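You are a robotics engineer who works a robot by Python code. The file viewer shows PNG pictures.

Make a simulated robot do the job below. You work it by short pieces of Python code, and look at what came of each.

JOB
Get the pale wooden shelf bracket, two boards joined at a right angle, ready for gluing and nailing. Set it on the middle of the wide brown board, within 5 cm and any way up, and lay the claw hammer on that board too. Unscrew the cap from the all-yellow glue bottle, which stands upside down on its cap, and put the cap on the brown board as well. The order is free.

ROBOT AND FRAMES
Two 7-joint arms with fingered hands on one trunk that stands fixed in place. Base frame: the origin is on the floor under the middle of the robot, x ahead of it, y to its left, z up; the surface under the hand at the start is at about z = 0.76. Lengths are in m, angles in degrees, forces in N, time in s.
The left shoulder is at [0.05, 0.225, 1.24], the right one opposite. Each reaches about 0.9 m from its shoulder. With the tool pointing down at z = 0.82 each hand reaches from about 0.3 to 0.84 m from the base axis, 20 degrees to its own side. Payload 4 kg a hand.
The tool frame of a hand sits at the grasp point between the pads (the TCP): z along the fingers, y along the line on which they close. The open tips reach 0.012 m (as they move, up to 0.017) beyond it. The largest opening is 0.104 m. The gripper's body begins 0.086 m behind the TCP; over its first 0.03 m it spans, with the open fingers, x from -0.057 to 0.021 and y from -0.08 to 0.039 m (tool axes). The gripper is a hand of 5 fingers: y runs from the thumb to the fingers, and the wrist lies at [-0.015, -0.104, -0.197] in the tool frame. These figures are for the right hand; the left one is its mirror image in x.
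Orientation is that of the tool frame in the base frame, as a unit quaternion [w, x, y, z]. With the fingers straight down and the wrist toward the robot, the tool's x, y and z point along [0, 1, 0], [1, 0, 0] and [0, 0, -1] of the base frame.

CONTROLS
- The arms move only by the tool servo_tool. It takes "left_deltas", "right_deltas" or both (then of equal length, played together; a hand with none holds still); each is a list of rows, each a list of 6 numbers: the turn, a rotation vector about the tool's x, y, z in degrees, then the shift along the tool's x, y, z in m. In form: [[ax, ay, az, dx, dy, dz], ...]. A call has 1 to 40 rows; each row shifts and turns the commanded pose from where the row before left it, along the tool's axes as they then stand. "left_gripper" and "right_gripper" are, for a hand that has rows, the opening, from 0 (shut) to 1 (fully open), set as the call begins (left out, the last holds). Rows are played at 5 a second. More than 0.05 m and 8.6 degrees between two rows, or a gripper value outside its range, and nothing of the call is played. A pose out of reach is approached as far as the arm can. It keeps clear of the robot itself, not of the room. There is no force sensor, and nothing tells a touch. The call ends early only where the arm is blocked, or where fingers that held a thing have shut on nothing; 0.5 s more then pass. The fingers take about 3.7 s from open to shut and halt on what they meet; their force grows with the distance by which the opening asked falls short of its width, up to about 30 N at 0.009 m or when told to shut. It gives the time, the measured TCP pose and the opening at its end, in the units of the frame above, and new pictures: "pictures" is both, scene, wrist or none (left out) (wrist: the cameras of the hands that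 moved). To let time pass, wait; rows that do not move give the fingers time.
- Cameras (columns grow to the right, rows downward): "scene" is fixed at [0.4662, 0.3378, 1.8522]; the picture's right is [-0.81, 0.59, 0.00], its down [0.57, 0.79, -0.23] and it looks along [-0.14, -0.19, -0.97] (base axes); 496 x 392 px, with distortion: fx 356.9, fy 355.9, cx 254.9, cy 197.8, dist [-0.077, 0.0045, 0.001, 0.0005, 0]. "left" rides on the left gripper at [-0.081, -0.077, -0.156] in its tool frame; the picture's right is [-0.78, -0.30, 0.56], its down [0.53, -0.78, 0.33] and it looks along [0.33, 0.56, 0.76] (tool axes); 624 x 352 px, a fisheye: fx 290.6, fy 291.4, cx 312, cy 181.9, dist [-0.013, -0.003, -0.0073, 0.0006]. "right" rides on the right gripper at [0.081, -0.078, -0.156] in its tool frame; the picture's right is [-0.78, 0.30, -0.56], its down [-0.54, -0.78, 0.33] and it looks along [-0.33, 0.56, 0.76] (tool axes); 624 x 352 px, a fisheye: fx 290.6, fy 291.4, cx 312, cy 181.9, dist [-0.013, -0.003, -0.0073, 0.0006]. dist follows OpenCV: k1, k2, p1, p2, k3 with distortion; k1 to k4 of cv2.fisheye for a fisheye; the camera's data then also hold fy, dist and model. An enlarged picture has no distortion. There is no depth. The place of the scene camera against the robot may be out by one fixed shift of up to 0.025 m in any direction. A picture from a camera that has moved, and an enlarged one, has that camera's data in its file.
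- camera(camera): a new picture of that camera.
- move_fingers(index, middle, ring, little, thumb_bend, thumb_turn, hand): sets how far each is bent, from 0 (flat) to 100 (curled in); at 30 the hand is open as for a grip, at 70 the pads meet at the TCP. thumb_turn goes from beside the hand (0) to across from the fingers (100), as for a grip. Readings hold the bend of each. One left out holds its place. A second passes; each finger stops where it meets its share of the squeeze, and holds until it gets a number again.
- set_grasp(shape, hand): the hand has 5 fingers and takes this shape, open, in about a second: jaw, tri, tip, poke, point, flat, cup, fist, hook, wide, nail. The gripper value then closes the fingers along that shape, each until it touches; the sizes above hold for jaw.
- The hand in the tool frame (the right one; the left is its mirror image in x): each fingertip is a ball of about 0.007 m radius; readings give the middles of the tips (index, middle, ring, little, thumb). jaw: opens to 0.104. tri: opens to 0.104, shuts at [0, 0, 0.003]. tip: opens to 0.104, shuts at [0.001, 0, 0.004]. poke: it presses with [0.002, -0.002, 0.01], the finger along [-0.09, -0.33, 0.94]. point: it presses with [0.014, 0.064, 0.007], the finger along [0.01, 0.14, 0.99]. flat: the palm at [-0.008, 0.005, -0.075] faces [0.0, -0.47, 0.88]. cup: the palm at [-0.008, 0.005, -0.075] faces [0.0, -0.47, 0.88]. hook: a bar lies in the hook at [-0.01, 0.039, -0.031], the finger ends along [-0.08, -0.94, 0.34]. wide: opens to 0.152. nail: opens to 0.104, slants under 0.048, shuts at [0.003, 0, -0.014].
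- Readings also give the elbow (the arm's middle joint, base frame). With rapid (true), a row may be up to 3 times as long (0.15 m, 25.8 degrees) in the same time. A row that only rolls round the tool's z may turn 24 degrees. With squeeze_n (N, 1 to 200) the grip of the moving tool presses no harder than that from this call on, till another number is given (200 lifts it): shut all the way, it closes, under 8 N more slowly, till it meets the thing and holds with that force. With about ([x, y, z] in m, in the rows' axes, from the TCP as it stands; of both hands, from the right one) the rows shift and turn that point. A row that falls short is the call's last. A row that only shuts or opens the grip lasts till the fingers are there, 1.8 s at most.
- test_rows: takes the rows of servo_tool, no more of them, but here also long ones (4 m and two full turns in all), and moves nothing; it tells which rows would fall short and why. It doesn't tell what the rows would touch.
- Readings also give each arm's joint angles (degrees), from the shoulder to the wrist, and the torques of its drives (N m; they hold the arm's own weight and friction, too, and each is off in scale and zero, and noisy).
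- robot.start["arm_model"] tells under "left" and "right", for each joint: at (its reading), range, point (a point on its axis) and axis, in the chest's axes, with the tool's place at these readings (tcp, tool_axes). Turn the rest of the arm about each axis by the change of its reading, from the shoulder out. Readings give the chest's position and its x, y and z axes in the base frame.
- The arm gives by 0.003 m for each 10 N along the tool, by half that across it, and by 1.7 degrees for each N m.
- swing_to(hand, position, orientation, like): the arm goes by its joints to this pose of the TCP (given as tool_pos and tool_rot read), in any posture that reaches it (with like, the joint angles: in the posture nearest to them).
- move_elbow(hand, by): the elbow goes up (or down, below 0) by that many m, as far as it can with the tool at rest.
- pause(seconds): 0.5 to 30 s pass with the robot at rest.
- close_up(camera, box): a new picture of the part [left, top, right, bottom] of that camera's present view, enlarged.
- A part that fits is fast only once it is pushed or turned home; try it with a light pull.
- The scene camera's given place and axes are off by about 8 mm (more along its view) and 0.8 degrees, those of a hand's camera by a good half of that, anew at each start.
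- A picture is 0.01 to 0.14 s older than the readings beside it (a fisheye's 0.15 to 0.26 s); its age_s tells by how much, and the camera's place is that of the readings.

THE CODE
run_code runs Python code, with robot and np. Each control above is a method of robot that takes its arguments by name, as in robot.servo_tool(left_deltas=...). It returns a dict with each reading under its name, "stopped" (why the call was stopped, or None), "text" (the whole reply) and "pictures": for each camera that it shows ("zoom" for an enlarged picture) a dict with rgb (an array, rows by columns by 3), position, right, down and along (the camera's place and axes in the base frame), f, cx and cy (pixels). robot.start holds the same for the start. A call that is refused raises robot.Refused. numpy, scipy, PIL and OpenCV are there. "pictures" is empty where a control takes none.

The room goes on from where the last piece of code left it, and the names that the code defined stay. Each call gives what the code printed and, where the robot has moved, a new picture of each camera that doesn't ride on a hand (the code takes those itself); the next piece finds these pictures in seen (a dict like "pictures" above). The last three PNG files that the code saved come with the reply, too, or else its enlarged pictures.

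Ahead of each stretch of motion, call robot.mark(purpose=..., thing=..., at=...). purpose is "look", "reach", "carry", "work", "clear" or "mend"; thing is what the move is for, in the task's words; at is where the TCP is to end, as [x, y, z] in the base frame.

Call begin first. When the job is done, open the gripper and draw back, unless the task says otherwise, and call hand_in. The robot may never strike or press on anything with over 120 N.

Request:
begin()

```text
The code runs in /workdir/runs/start0.
clock: 0.0
left_tool_pos: [0.5428, 0.3386, 1.0223]
left_tool_rot: [0.001, 0.648, 0.762, 0.0]
left_grip_width: 0.1035
left_shape: jaw
left_bend: [30.0, 30.0, 30.0, 30.0, 30.0, 97.0]
left_fingertips: [[-0.0056, 0.0579, 0.0028], [0.0114, 0.0588, 0.0046], [0.0275, 0.0602, 0.0006], [0.0435, 0.0572, -0.0193], [0.0002, -0.0597, 0.0022]]
left_joint angles: [36.1, 53.9, -23.6, 114.2, 42.9, -89.5, 40.7]
left_joint torques: [9.02, 10.12, 7.3, 2.55, -0.6, 0.64, -0.03]
left_elbow: [0.1897, 0.5032, 1.0803]
right_tool_pos: [0.5192, -0.149, 1.0669]
right_tool_rot: [0.0, 0.649, 0.761, -0.001]
right_grip_width: 0.1038
right_shape: jaw
right_bend: [30.0, 30.0, 30.0, 30.0, 30.0, 97.0]
right_fingertips: [[0.0069, 0.0574, 0.0036], [-0.0118, 0.059, 0.0038], [-0.0274, 0.0595, 0.0], [-0.0435, 0.0568, -0.0192], [0.0001, -0.0593, 0.0014]]
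right_joint angles: [63.1, 43.7, -53.2, 120.5, 50.0, -92.9, 51.9]
right_joint torques: [16.2, 0.04, 9.5, 2.03, -0.51, 0.44, 0.1]
right_elbow: [0.2905, -0.4543, 1.1334]
chest position: [-0.0009, 0.0002, 1.2391]
chest axes: [[1.0, 0.0, 0.0], [0.0, 1.0, 0.0], [0.0, 0.0, 1.0]]
at 0 s; pictures: scene
```

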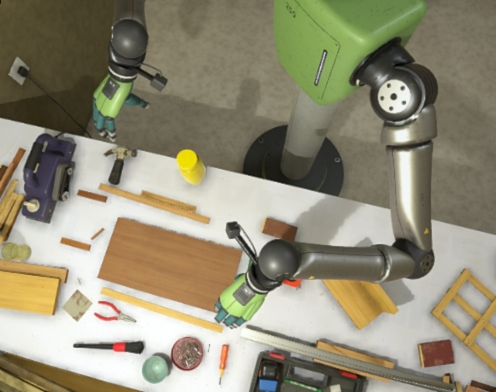

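```python
import json
from PIL import Image
s=robot.start
for k,v in s.items():
    if k not in('pictures','text'): print(k,v)
p=s['pictures']['scene']
print({k:v for k,v in p.items() if k!='rgb'})
Image.fromarray(p['rgb']).resize((1488,1176),Image.LANCZOS).save('a.png')
for c in('left','right'):
    r=robot.camera(camera=c); q=r['pictures'][c]
    print({k:v for k,v in q.items() if k!='rgb'})
    Image.fromarray(q['rgb']).resize((1248,704),Image.LANCZOS).save(c+'.png')
```

```text
stopped None
clock 0.0
left_tool_pos [0.5428, 0.3386, 1.0223]
left_tool_rot [0.001, 0.648, 0.762, 0.0]
left_grip_width 0.1035
left_shape jaw
left_bend [30.0, 30.0, 30.0, 30.0, 30.0, 97.0]
left_fingertips [[-0.0056, 0.0579, 0.0028], [0.0114, 0.0588, 0.0046], [0.0275, 0.0602, 0.0006], [0.0435, 0.0572, -0.0193], [0.0002, -0.0597, 0.0022]]
left_joint angles [36.1, 53.9, -23.6, 114.2, 42.9, -89.5, 40.7]
left_joint torques [9.02, 10.12, 7.3, 2.55, -0.6, 0.64, -0.03]
left_elbow [0.1897, 0.5032, 1.0803]
right_tool_pos [0.5192, -0.149, 1.0669]
right_tool_rot [0.0, 0.649, 0.761, -0.001]
right_grip_width 0.1038
right_shape jaw
right_bend [30.0, 30.0, 30.0, 30.0, 30.0, 97.0]
right_fingertips [[0.0069, 0.0574, 0.0036], [-0.0118, 0.059, 0.0038], [-0.0274, 0.0595, 0.0], [-0.0435, 0.0568, -0.0192], [0.0001, -0.0593, 0.0014]]
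right_joint angles [63.1, 43.7, -53.2, 120.5, 50.0, -92.9, 51.9]
right_joint torques [16.2, 0.04, 9.5, 2.03, -0.51, 0.44, 0.1]
right_elbow [0.2905, -0.4543, 1.1334]
chest position [-0.0009, 0.0002, 1.2391]
chest axes [[1.0, 0.0, 0.0], [0.0, 1.0, 0.0], [0.0, 0.0, 1.0]]
arm_model {'left': {'at': [36.08, 53.85, -23.6, 114.17, 42.86, -89.51, 40.74], 'range': [[-66.0, 170.0], [-23.0, 147.0], [-147.0, 147.0], [2.0, 144.0], [-164.0, 164.0], [-115.0, 115.0], [-172.0, 172.0]], 'point': [[0.05, 0.155, 0.0], [0.05, 0.225, 0.0], [0.0865, 0.3098, -0.0501], [0.1902, 0.5029, -0.1613], [0.2788, 0.458, -0.1203], [0.4375, 0.3355, -0.0195], [0.4702, 0.3408, -0.0634]], 'axis': [[0.0, -1.0, 0.0], [0.8082, 0.0, 0.5889], [-0.3473, -0.8075, 0.4767], [0.1122, -0.5405, -0.8338], [-0.7071, 0.5461, -0.4492], [-0.3926, -0.8315, -0.3929], [-0.5941, -0.0968, 0.7985]], 'slides': [False, False, False, False, False, False, False], 'tcp': [0.543, 0.3375, -0.2167], 'tool_axes': [[-0.1607, 0.987, 0.0001], [0.987, 0.1607, 0.0002], [0.0002, 0.0001, -1.0]]}, 'right': {'at': [63.05, 43.66, -53.24, 120.53, 50.0, -92.86, 51.87], 'range': [[-66.0, 170.0], [-23.0, 147.0], [-147.0, 147.0], [2.0, 144.0], [-164.0, 164.0], [-115.0, 115.0], [-172.0, 172.0]], 'point': [[0.05, -0.155, 0.0], [0.05, -0.225, 0.0], [0.1177, -0.2975, -0.0344], [0.291, -0.455, -0.1091], [0.3448, -0.3713, -0.0686], [0.419, -0.1806, 0.0235], [0.4517, -0.1753, -0.0205]], 'axis': [[0.0, -1.0, 0.0], [-0.4532, 0.0, -0.8914], [0.6449, -0.6904, -0.3279], [-0.0052, -0.4329, 0.9014], [0.3307, 0.85, 0.4101], [0.7196, -0.5083, 0.4731], [0.5933, 0.0961, -0.7992]], 'slides': [False, False, False, False, False, False, False], 'tcp': [0.5195, -0.1491, -0.1739], 'tool_axes': [[-0.1606, 0.987, -0.0005], [0.987, 0.1606, -0.001], [-0.0009, -0.0007, -1.0]]}}
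{'position': array([0.4662, 0.3378, 1.8522]), 'right': array([-0.8093,  0.5874,  0.    ]), 'down': array([ 0.5717,  0.7875, -0.2303]), 'along': array([-0.1353, -0.1864, -0.9731]), 'f': 356.9, 'cx': 254.9, 'cy': 197.8, 'fy': 355.9, 'dist': array([-0.077 ,  0.0045,  0.001 ,  0.0005,  0.    ]), 'model': 'radial', 'age_s': 0.098}
{'position': array([0.4797, 0.2435, 1.1803]), 'right': array([-0.1676, -0.8145, -0.5556]), 'down': array([-0.8529,  0.4023, -0.3326]), 'along': array([ 0.4943,  0.4182, -0.762 ]), 'f': 290.6, 'cx': 312.0, 'cy': 181.9, 'fy': 291.4, 'dist': array([-0.013 , -0.003 , -0.0073,  0.0006]), 'model': 'fisheye', 'age_s': 0.17}
{'position': array([ 0.43  , -0.0812,  1.2224]), 'right': array([ 0.4171, -0.7179,  0.5573]), 'down': array([-0.6816, -0.6527, -0.3308]), 'along': array([ 0.6013, -0.2418, -0.7616]), 'f': 290.6, 'cx': 312.0, 'cy': 181.9, 'fy': 291.4, 'dist': array([-0.013 , -0.003 , -0.0073,  0.0006]), 'model': 'fisheye', 'age_s': 0.219}
at 0 s; pictures: a.png, left.png, right.png
```

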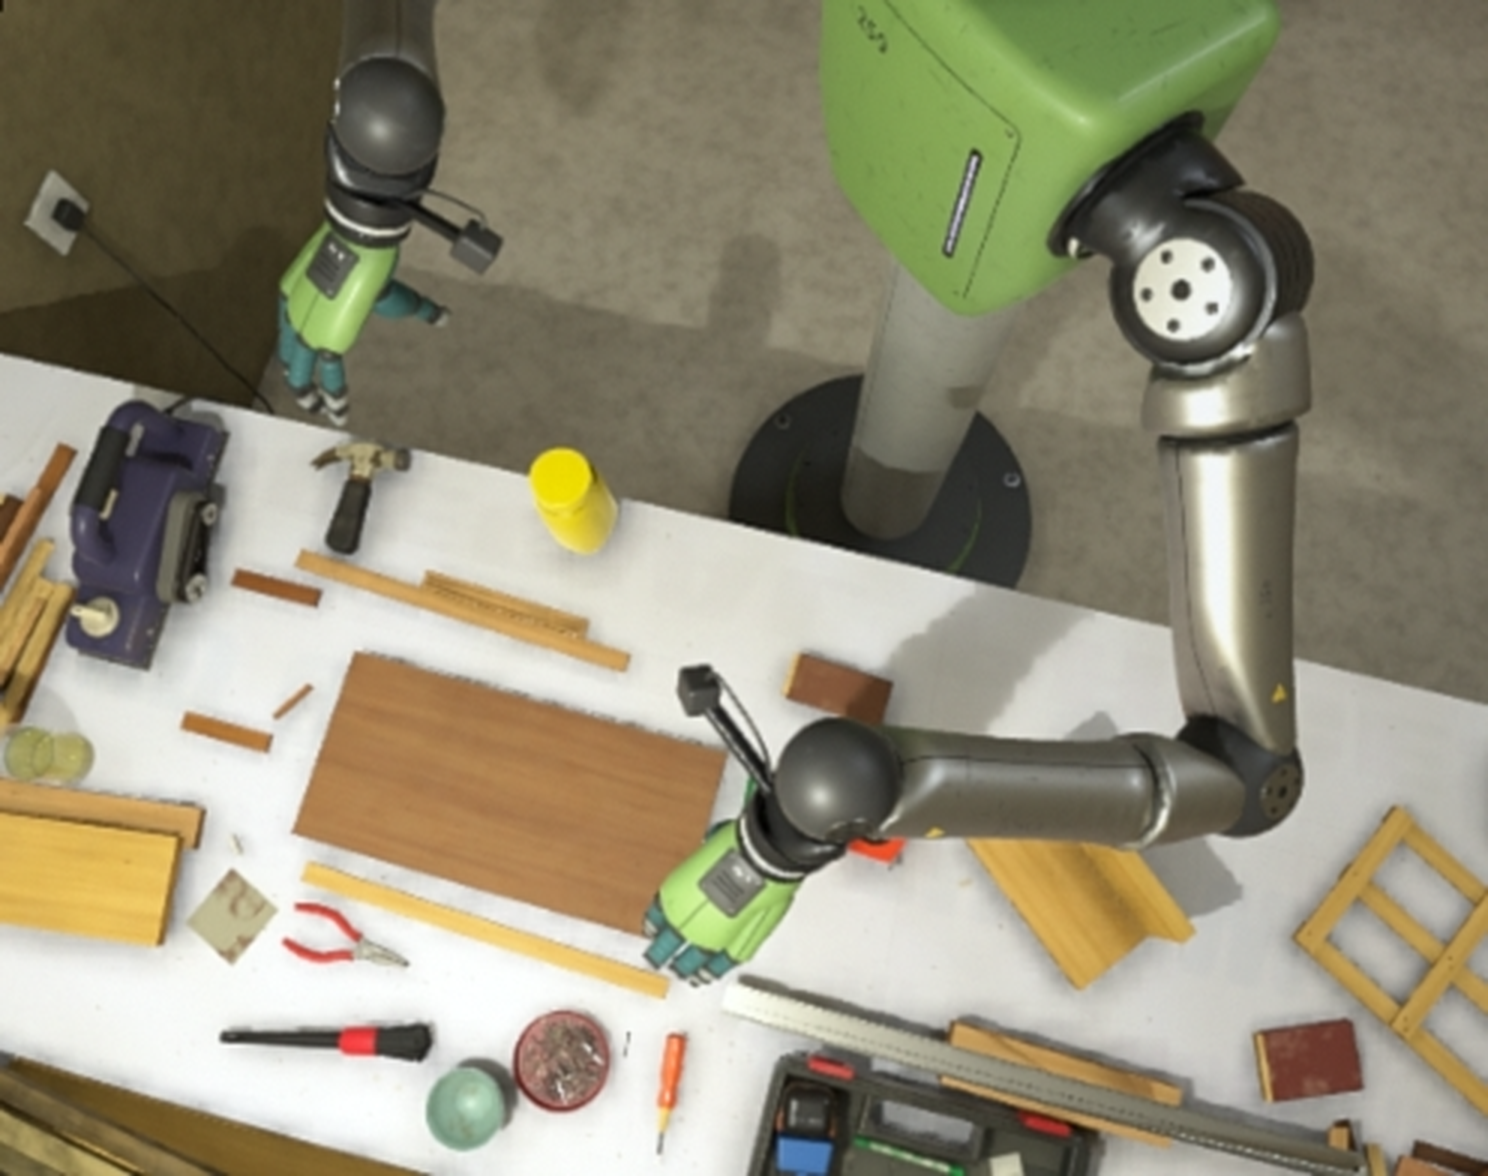

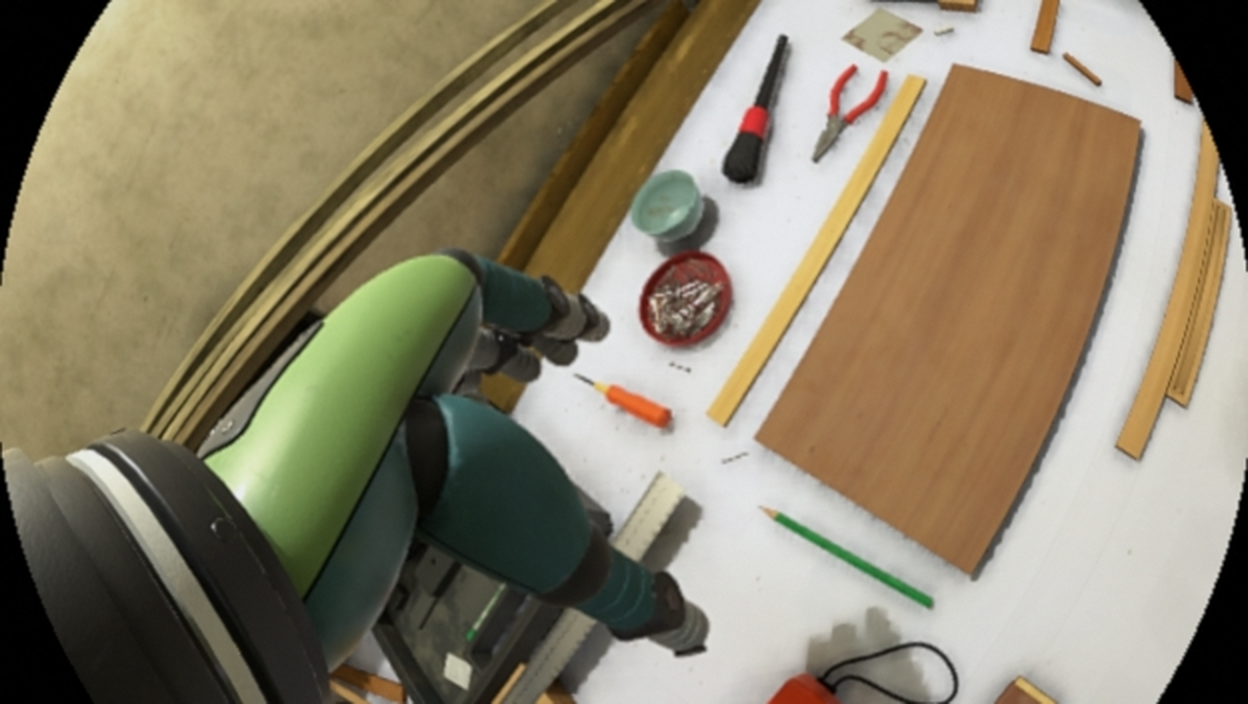

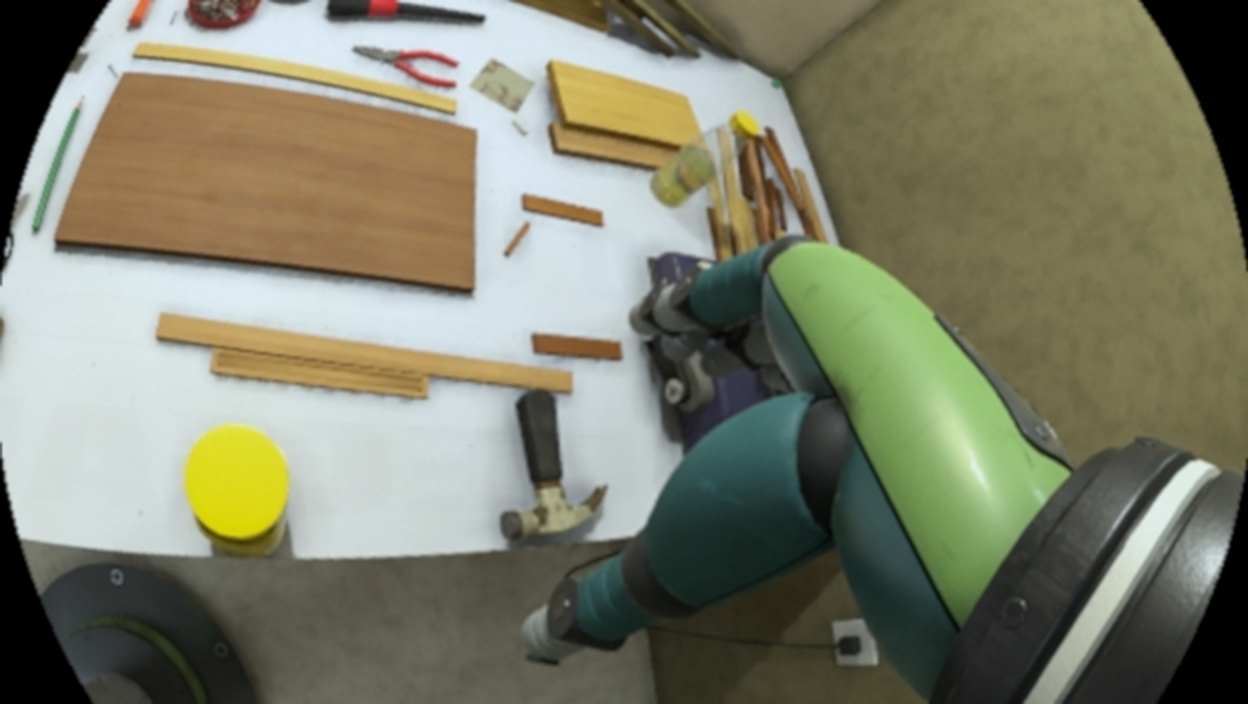

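```python
import cv2
from scipy.spatial.transform import Rotation as Rot
np.set_printoptions(precision=4,suppress=True)
def ray(p,u,v):
    f=p['f']; fy=p.get('fy',f)
    K=np.array([[f,0,p['cx']],[0,fy,p['cy']],[0,0,1.]])
    pt=np.array([[[u,v]]],float)
    m=p.get('model')
    if m=='fisheye': x,y=cv2.fisheye.undistortPoints(pt,K,np.array(p['dist'],float))[0,0]
    elif p.get('dist') is not None: x,y=cv2.undistortPoints(pt,K,np.array(p['dist'],float))[0,0]
    else: x,y=(u-p['cx'])/f,(v-p['cy'])/fy
    d=np.array(p['right'])*x+np.array(p['down'])*y+np.array(p['along'])
    return np.array(p['position'],float),d/np.linalg.norm(d)
def onz(p,u,v,z):
    o,d=ray(p,u,v); return o+d*(z-o[2])/d[2]
def proj(p,X):
    X=np.array(X,float)-np.array(p['position'])
    c=np.array([X@np.array(p['right']),X@np.array(p['down']),X@np.array(p['along'])])
    f=p['f']; fy=p.get('fy',f)
    K=np.array([[f,0,p['cx']],[0,fy,p['cy']],[0,0,1.]])
    m=p.get('model')
    if m=='fisheye': return cv2.fisheye.projectPoints(c.reshape(1,1,3),np.zeros(3),np.zeros(3),K,np.array(p['dist'],float))[0][0,0]
    d=p.get('dist'); d=np.zeros(5) if d is None else np.array(d,float)
    return cv2.projectPoints(c.reshape(1,1,3),np.zeros(3),np.zeros(3),K,d)[0][0,0]
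def tri(*obs):
    A=np.zeros((3,3));b=np.zeros(3);R=[]
    for p,u,v in obs:
        o,d=ray(p,u,v);M=np.eye(3)-np.outer(d,d);A+=M;b+=M@o;R.append((o,d))
    X=np.linalg.solve(A,b)
    return X,[round(float(np.linalg.norm(np.cross(X-o,d))),4) for o,d in R]
def zoom(cam,box,name=None):
    r=robot.close_up(camera=cam,box=box); q=r['pictures']['zoom']
    if name: Image.fromarray(q['rgb']).save(name)
    return q
S0=s['pictures']['scene']
L0=robot.camera(camera='left')['pictures']['left'];R0=robot.camera(camera='right')['pictures']['right']
zb=zoom('scene',[160,135,220,195],'zb.png')
print({k:v for k,v in zb.items() if k!='rgb'},zb['rgb'].shape)
zh=zoom('scene',[90,135,150,195],'zh.png')
zk=zoom('scene',[310,225,430,345],'zk.png')
```

```text
{'position': array([0.4662, 0.3378, 1.8522]), 'right': array([-0.8093,  0.5874,  0.    ]), 'down': array([ 0.5717,  0.7875, -0.2303]), 'along': array([-0.1353, -0.1864, -0.9731]), 'f': 2278.8, 'cx': 665.0, 'cy': 405.8, 'age_s': 0.098} (388, 496, 3)
at 0 s; pictures: zb.png, zh.png, zk.png
```

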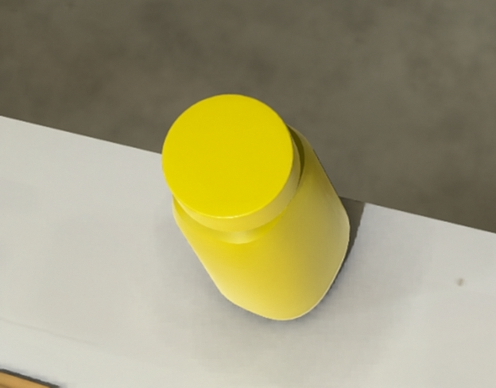

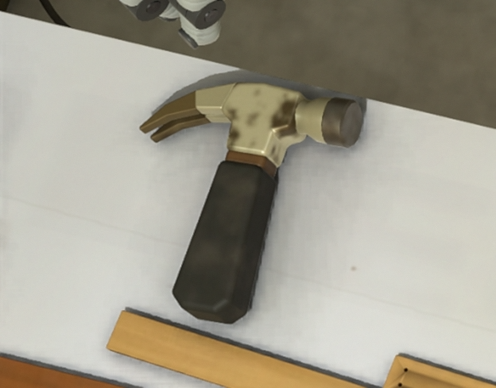

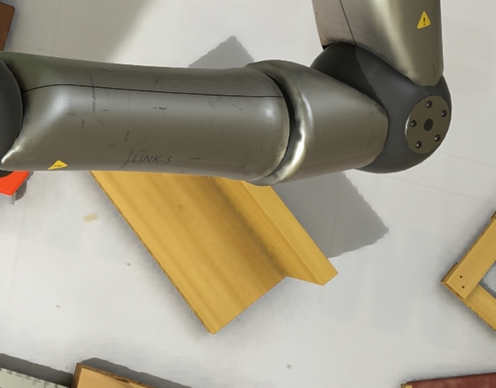

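```python
def big(q,name,k=2):
    im=Image.fromarray(q['rgb']); im.resize((im.width*k,im.height*k),Image.LANCZOS).save(name)
zb2=zoom('scene',[168,145,214,190]);big(zb2,'zb.png')
zrb=zoom('right',[70,200,170,290]);big(zrb,'zrb.png')
zj=zoom('right',[310,40,420,130]);big(zj,'zj.png')
print(zrb['rgb'].shape,zb2['rgb'].shape)
```

```text
(624, 624, 3) (388, 496, 3)
at 0 s; pictures: zb.png, zrb.png, zj.png
```

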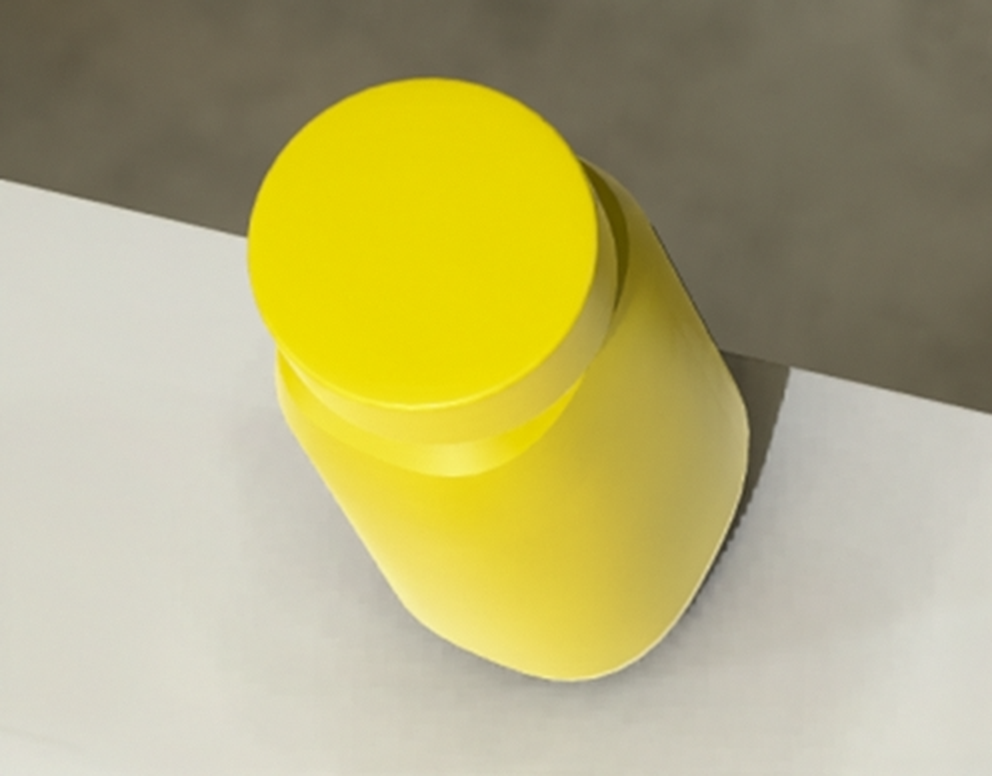

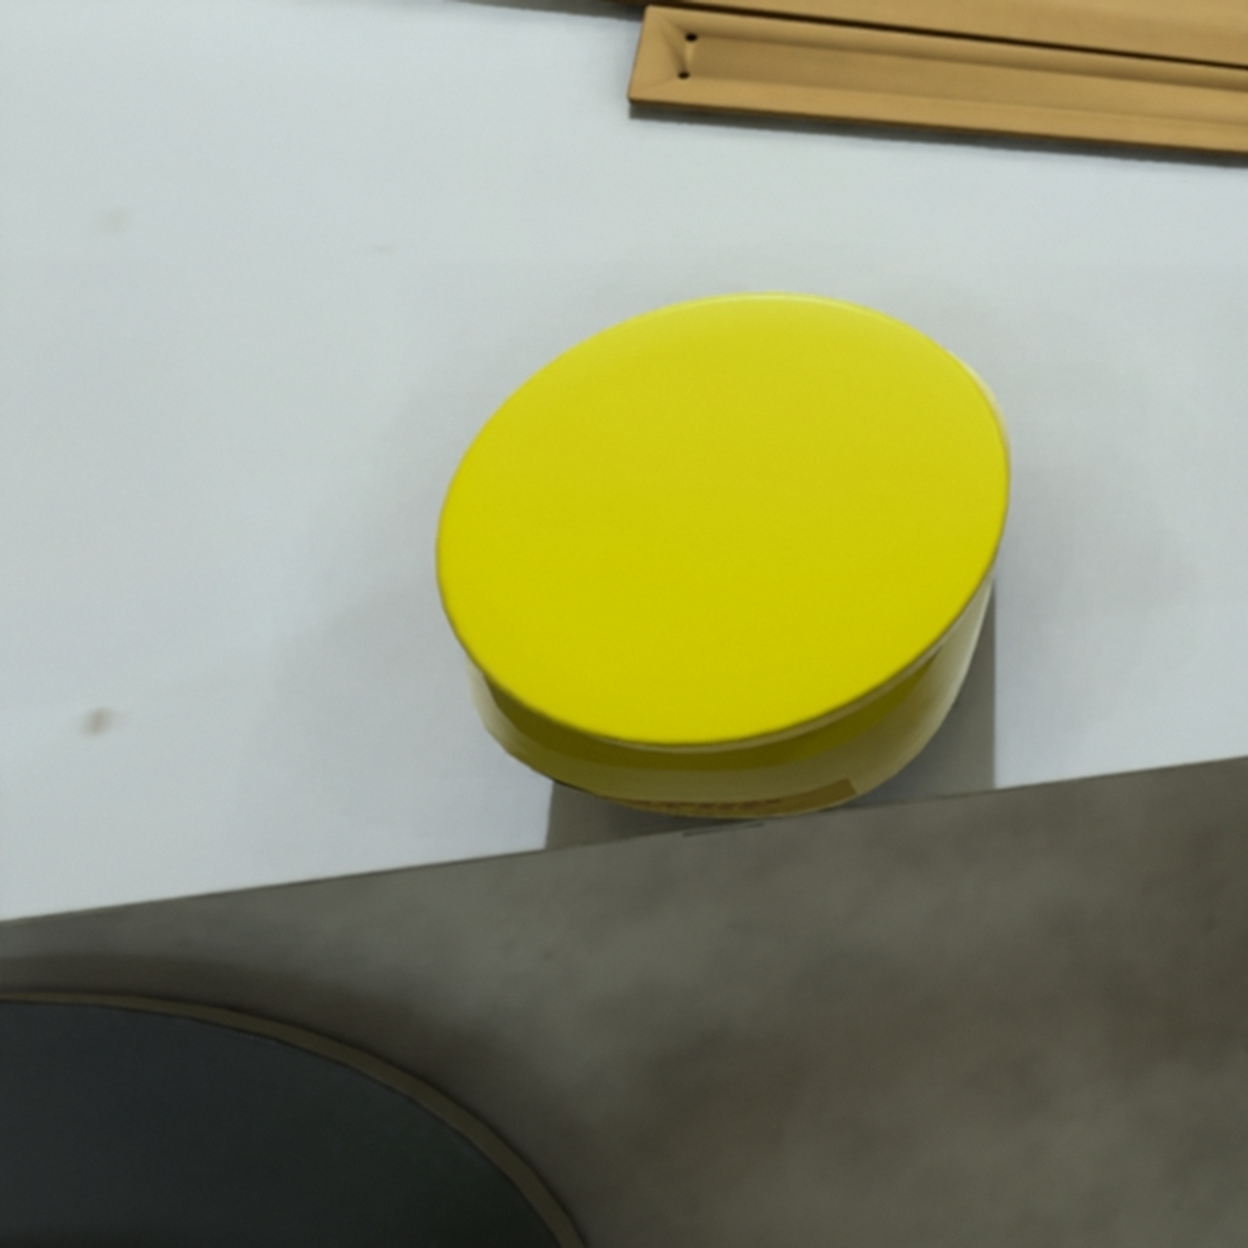

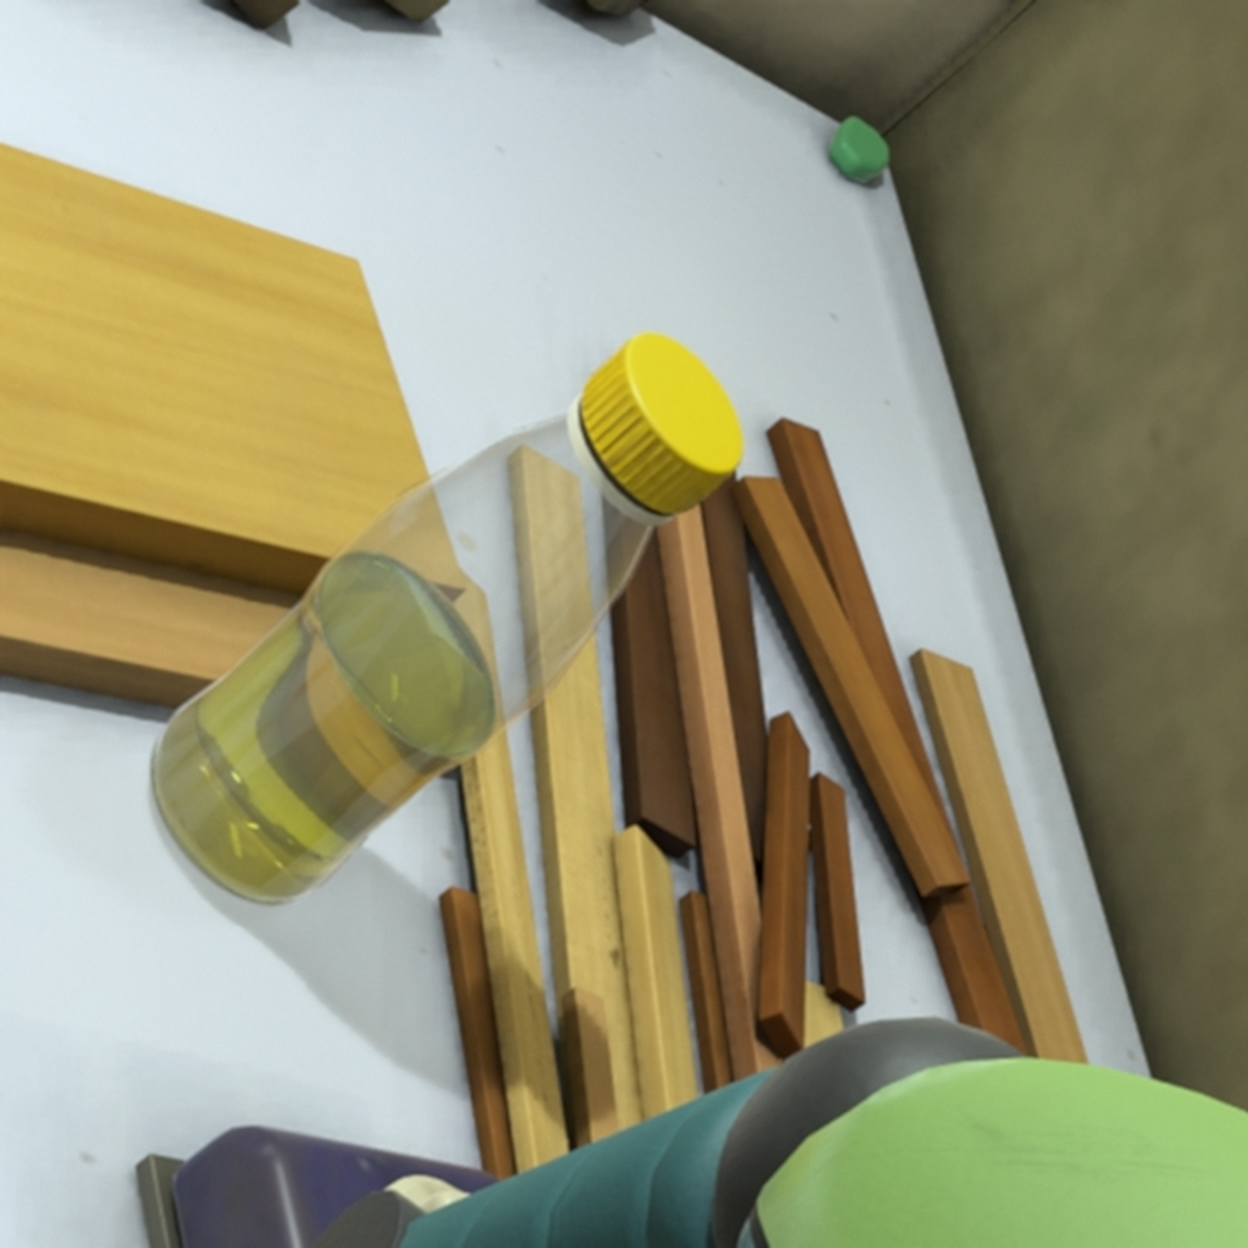

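```python
zs=zoom('scene',[90,205,260,325]);big(zs,'a.png')
zl=zoom('left',[360,20,590,300]);big(zl,'b.png')
zr=zoom('right',[15,20,255,160]);big(zr,'c.png')
for q in(zs,zl,zr):print(q['rgb'].shape,{k:v for k,v in q.items() if k!='rgb'})
```

```text
(388, 496, 3) {'position': array([0.4662, 0.3378, 1.8522]), 'right': array([-0.8093,  0.5874,  0.    ]), 'down': array([ 0.5717,  0.7875, -0.2303]), 'along': array([-0.1353, -0.1864, -0.9731]), 'f': 1013.9, 'cx': 481.4, 'cy': -2.3, 'age_s': 0.098}
(624, 624, 3) {'position': array([0.4797, 0.2435, 1.1803]), 'right': array([-0.1676, -0.8145, -0.5556]), 'down': array([-0.8529,  0.4023, -0.3326]), 'along': array([ 0.4943,  0.4182, -0.762 ]), 'f': 218.4, 'cx': 155.4, 'cy': 468.2, 'age_s': 0.17}
(624, 624, 3) {'position': array([ 0.43  , -0.0812,  1.2224]), 'right': array([ 0.4171, -0.7179,  0.5573]), 'down': array([-0.6816, -0.6527, -0.3308]), 'along': array([ 0.6013, -0.2418, -0.7616]), 'f': 301.7, 'cx': 646.8, 'cy': 646.8, 'age_s': 0.219}
at 0 s; pictures: a.png, b.png, c.png
```

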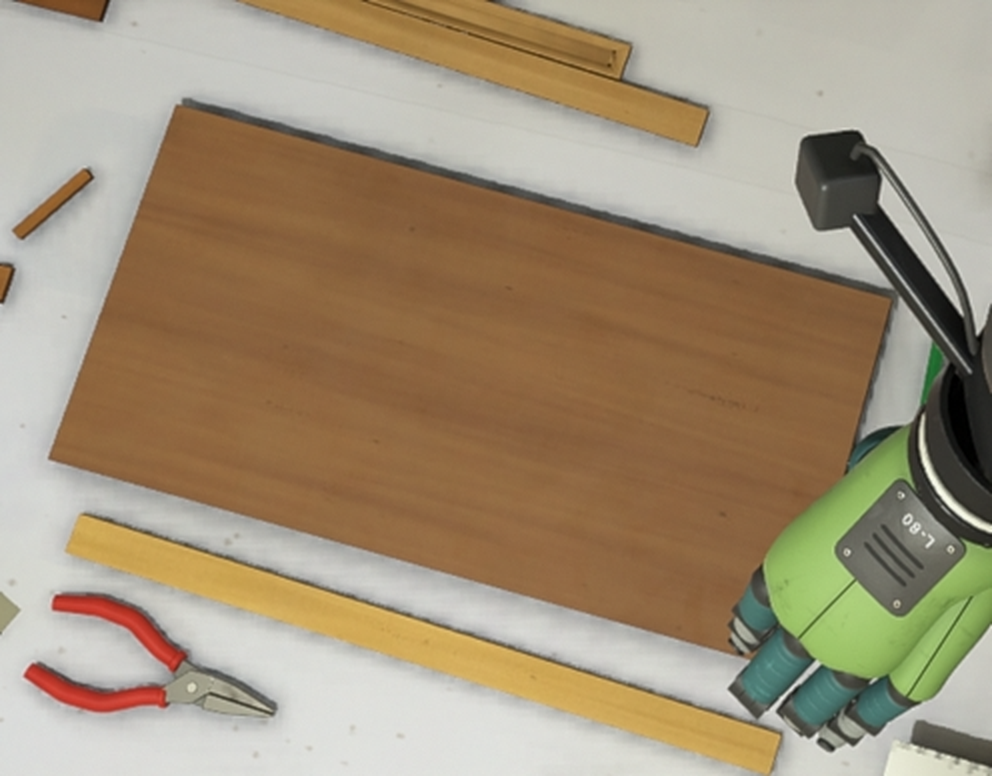

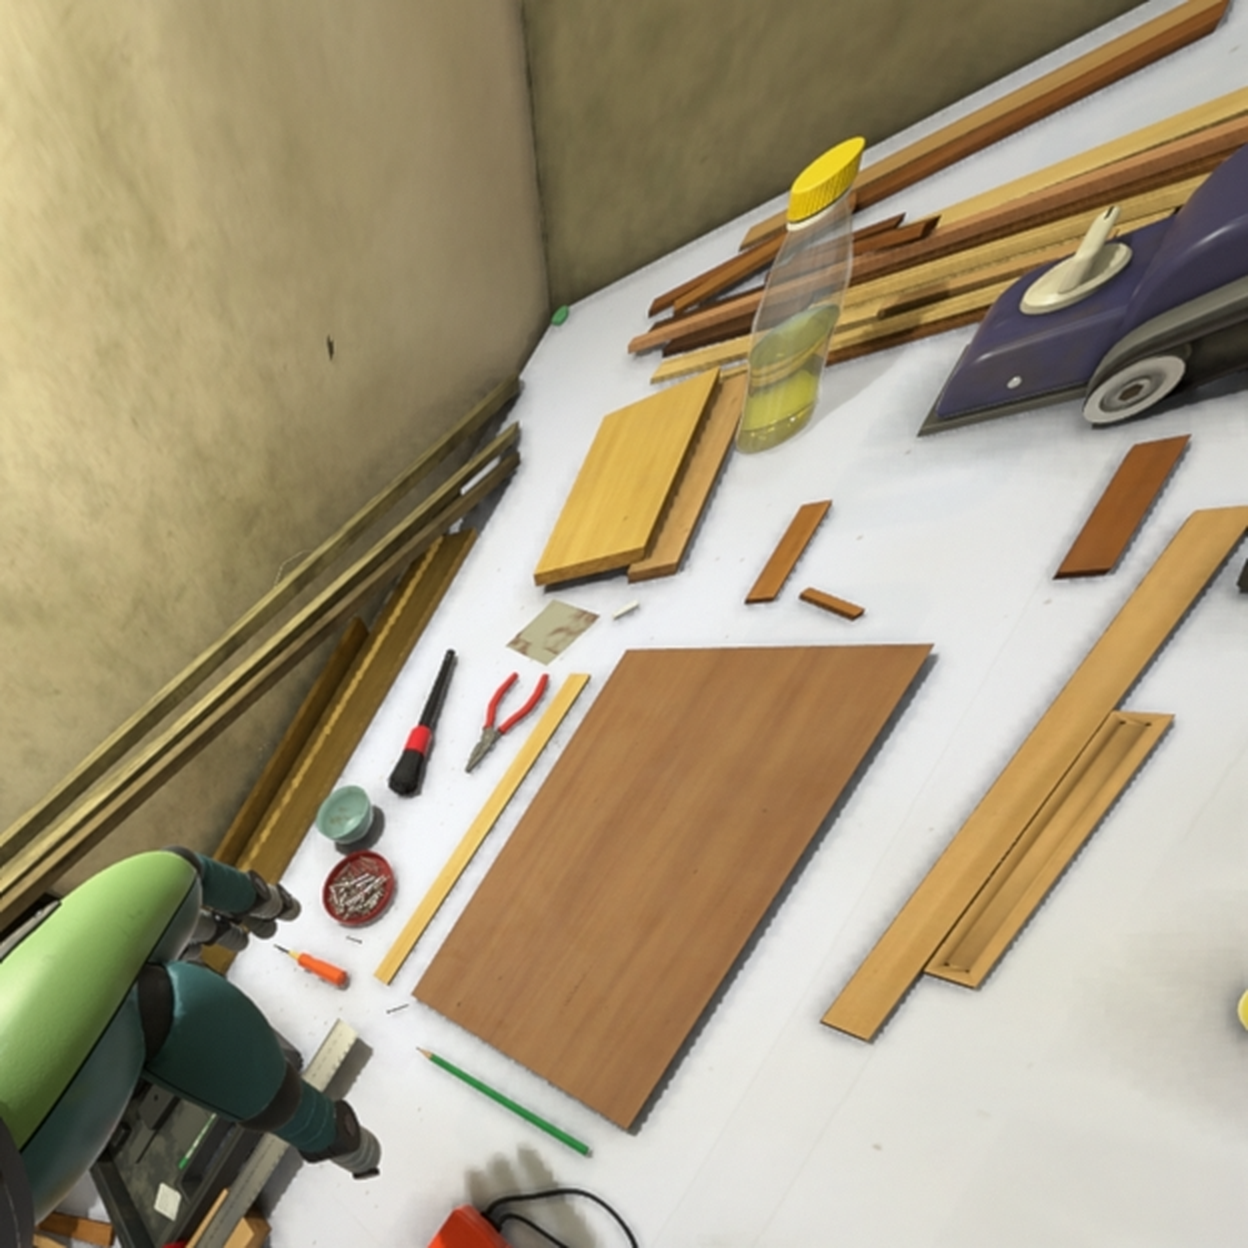

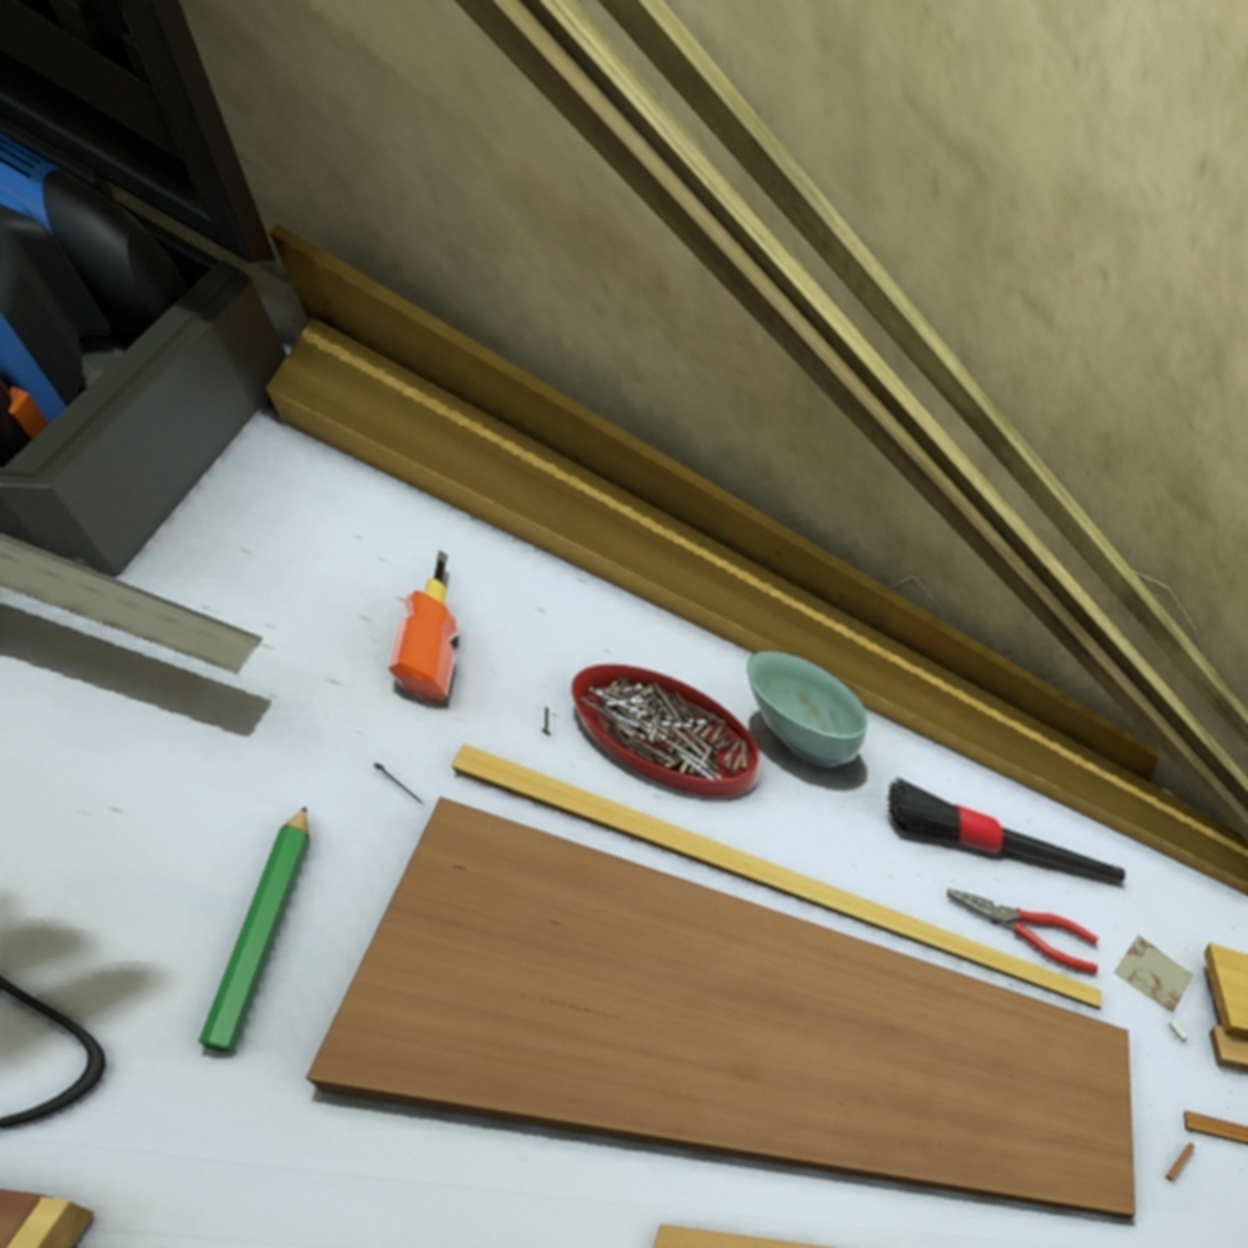

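```python
def h(q,u,v,k=2): return (q,(u+.5)/k-.5,(v+.5)/k-.5)
C={'A':[(891,296),(629,1130),(308,1077)],'B':[(176,105),(933,644),(1134,1213)],'C':[(49,457),(626,650),(1128,1031)],'D':[None,(413,994),(440,797)],
'plier':[(275,712),(468,770),(948,893)],'lath':[(82,514),(589,675),(1101,1006)],'lath2':[(781,734),(388,984),(452,766)]}
for k,(a,b,c) in C.items():
    X,e=tri(h(zl,*b),h(zr,*c)); print(k,X,e)
    if a:
        print('   scene on z',onz(*h(zs,*a),X[2]), tri(h(zs,*a),h(zl,*b),h(zr,*c)))
for box in ([560,200,624,300],):
    q=zoom('left',box);big(q,'a.png'); print({k:v for k,v in q.items() if k!='rgb'})
print(tri(h(zb2,423,243),h(zrb,722,520)))
print(proj(L0,[0.41,-0.06,0.85]))
```

```text
A [0.4772 0.2447 0.7881] [0.0011, 0.0011]
   scene on z [0.4431 0.2419 0.7881] (array([0.4657, 0.2425, 0.7943]), [0.0224, 0.0128, 0.01])
B [ 0.7299 -0.0625  0.7775] [0.0004, 0.0004]
   scene on z [ 0.6948 -0.068   0.7775] (array([ 0.7065, -0.0567,  0.8002]), [0.0165, 0.0148, 0.0094])
C [0.8815 0.0577 0.7762] [0.0015, 0.0015]
   scene on z [0.8435 0.0522 0.7762] (array([0.8481, 0.059 , 0.8016]), [0.0128, 0.0125, 0.0123])
D [0.6224 0.3601 0.7926] [0.0001, 0.0001]
plier [0.8489 0.23   0.7775] [0.0016, 0.0016]
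   scene on z [0.8141 0.228  0.7775] (array([0.8213, 0.2253, 0.7982]), [0.014, 0.0074, 0.0134])
lath [0.8838 0.0908 0.7719] [0.0022, 0.0022]
   scene on z [0.8457 0.086  0.7719] (array([0.8504, 0.0908, 0.7971]), [0.0128, 0.0114, 0.0133])
lath2 [0.6446 0.3839 0.7856] [0.0005, 0.0005]
   scene on z [0.6131 0.3857 0.7856] (array([0.6302, 0.3793, 0.7964]), [0.0194, 0.0087, 0.0117])
{'position': array([0.4797, 0.2435, 1.1803]), 'right': array([-0.1676, -0.8145, -0.5556]), 'down': array([-0.8529,  0.4023, -0.3326]), 'along': array([ 0.4943,  0.4182, -0.762 ]), 'f': 303.1, 'cx': -26.3, 'cy': -26.3, 'age_s': 0.17}
(array([ 0.4372, -0.0376,  0.9358]), [0.0124, 0.0124])
[677.9636 221.0584]
at 0 s; pictures: a.png
```

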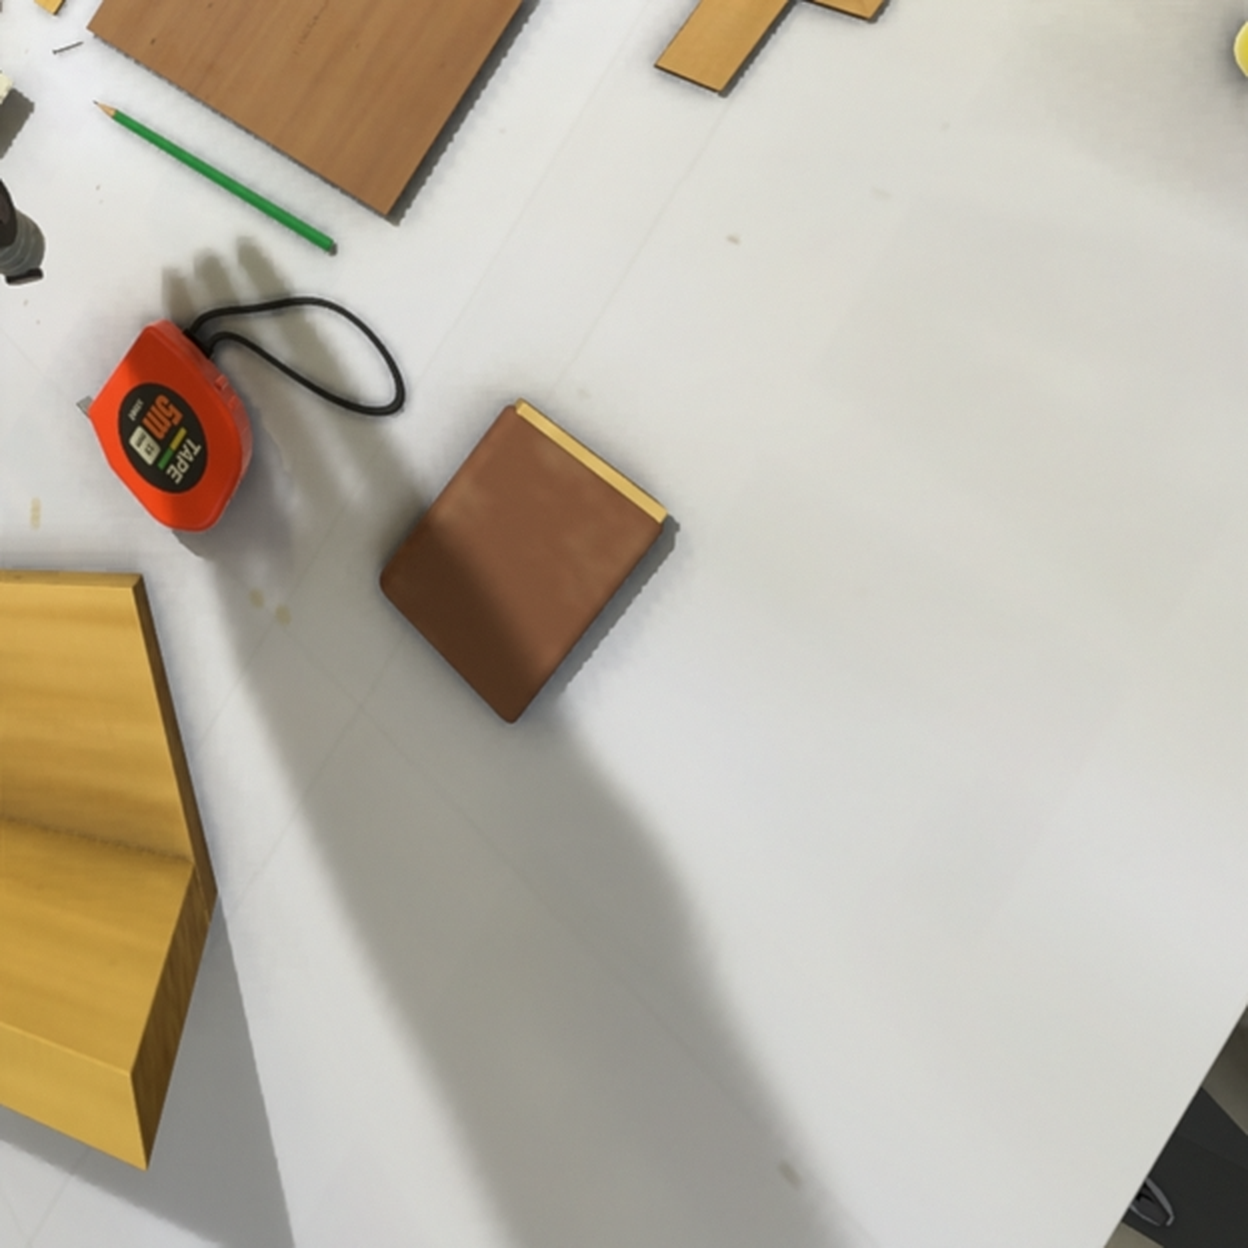

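```python
def Rq(q): return Rot.from_quat([q[1],q[2],q[3],q[0]]).as_matrix()
def qR(R):
    q=Rot.from_matrix(R).as_quat(); return [float(q[3]),float(q[0]),float(q[1]),float(q[2])]
def tips(r,hand):
    return np.array(r[hand+'_tool_pos'])+np.array(r[hand+'_fingertips'])@Rq(r[hand+'_tool_rot']).T
def show(q,name,pts=(),k=2,lines=()):
    im=cv2.resize(q['rgb'],None,fx=k,fy=k,interpolation=cv2.INTER_CUBIC)
    P=lambda X:tuple(int(round(float(np.clip((c+.5)*k-.5,-1e4,1e4)))) for c in proj(q,X))
    for i,X in enumerate(pts):
        cv2.circle(im,P(X),3,(255,0,0),-1); cv2.putText(im,str(i),P(X),0,0.5,(255,0,255),1)
    for L in lines:
        for a,b in zip(L[:-1],L[1:]): cv2.line(im,P(a),P(b),(255,0,0),1)
    Image.fromarray(im).save(name)
zt1=zoom('scene',[85,85,160,148]);show(zt1,'a.png',tips(s,'right'))
zt2=zoom('scene',[205,285,265,335]);show(zt2,'b.png',tips(s,'left'))
zt3=zoom('right',[240,130,380,345]);show(zt3,'c.png',tips(s,'right'))
```

```text
at 0 s; pictures: a.png, b.png, c.png
```

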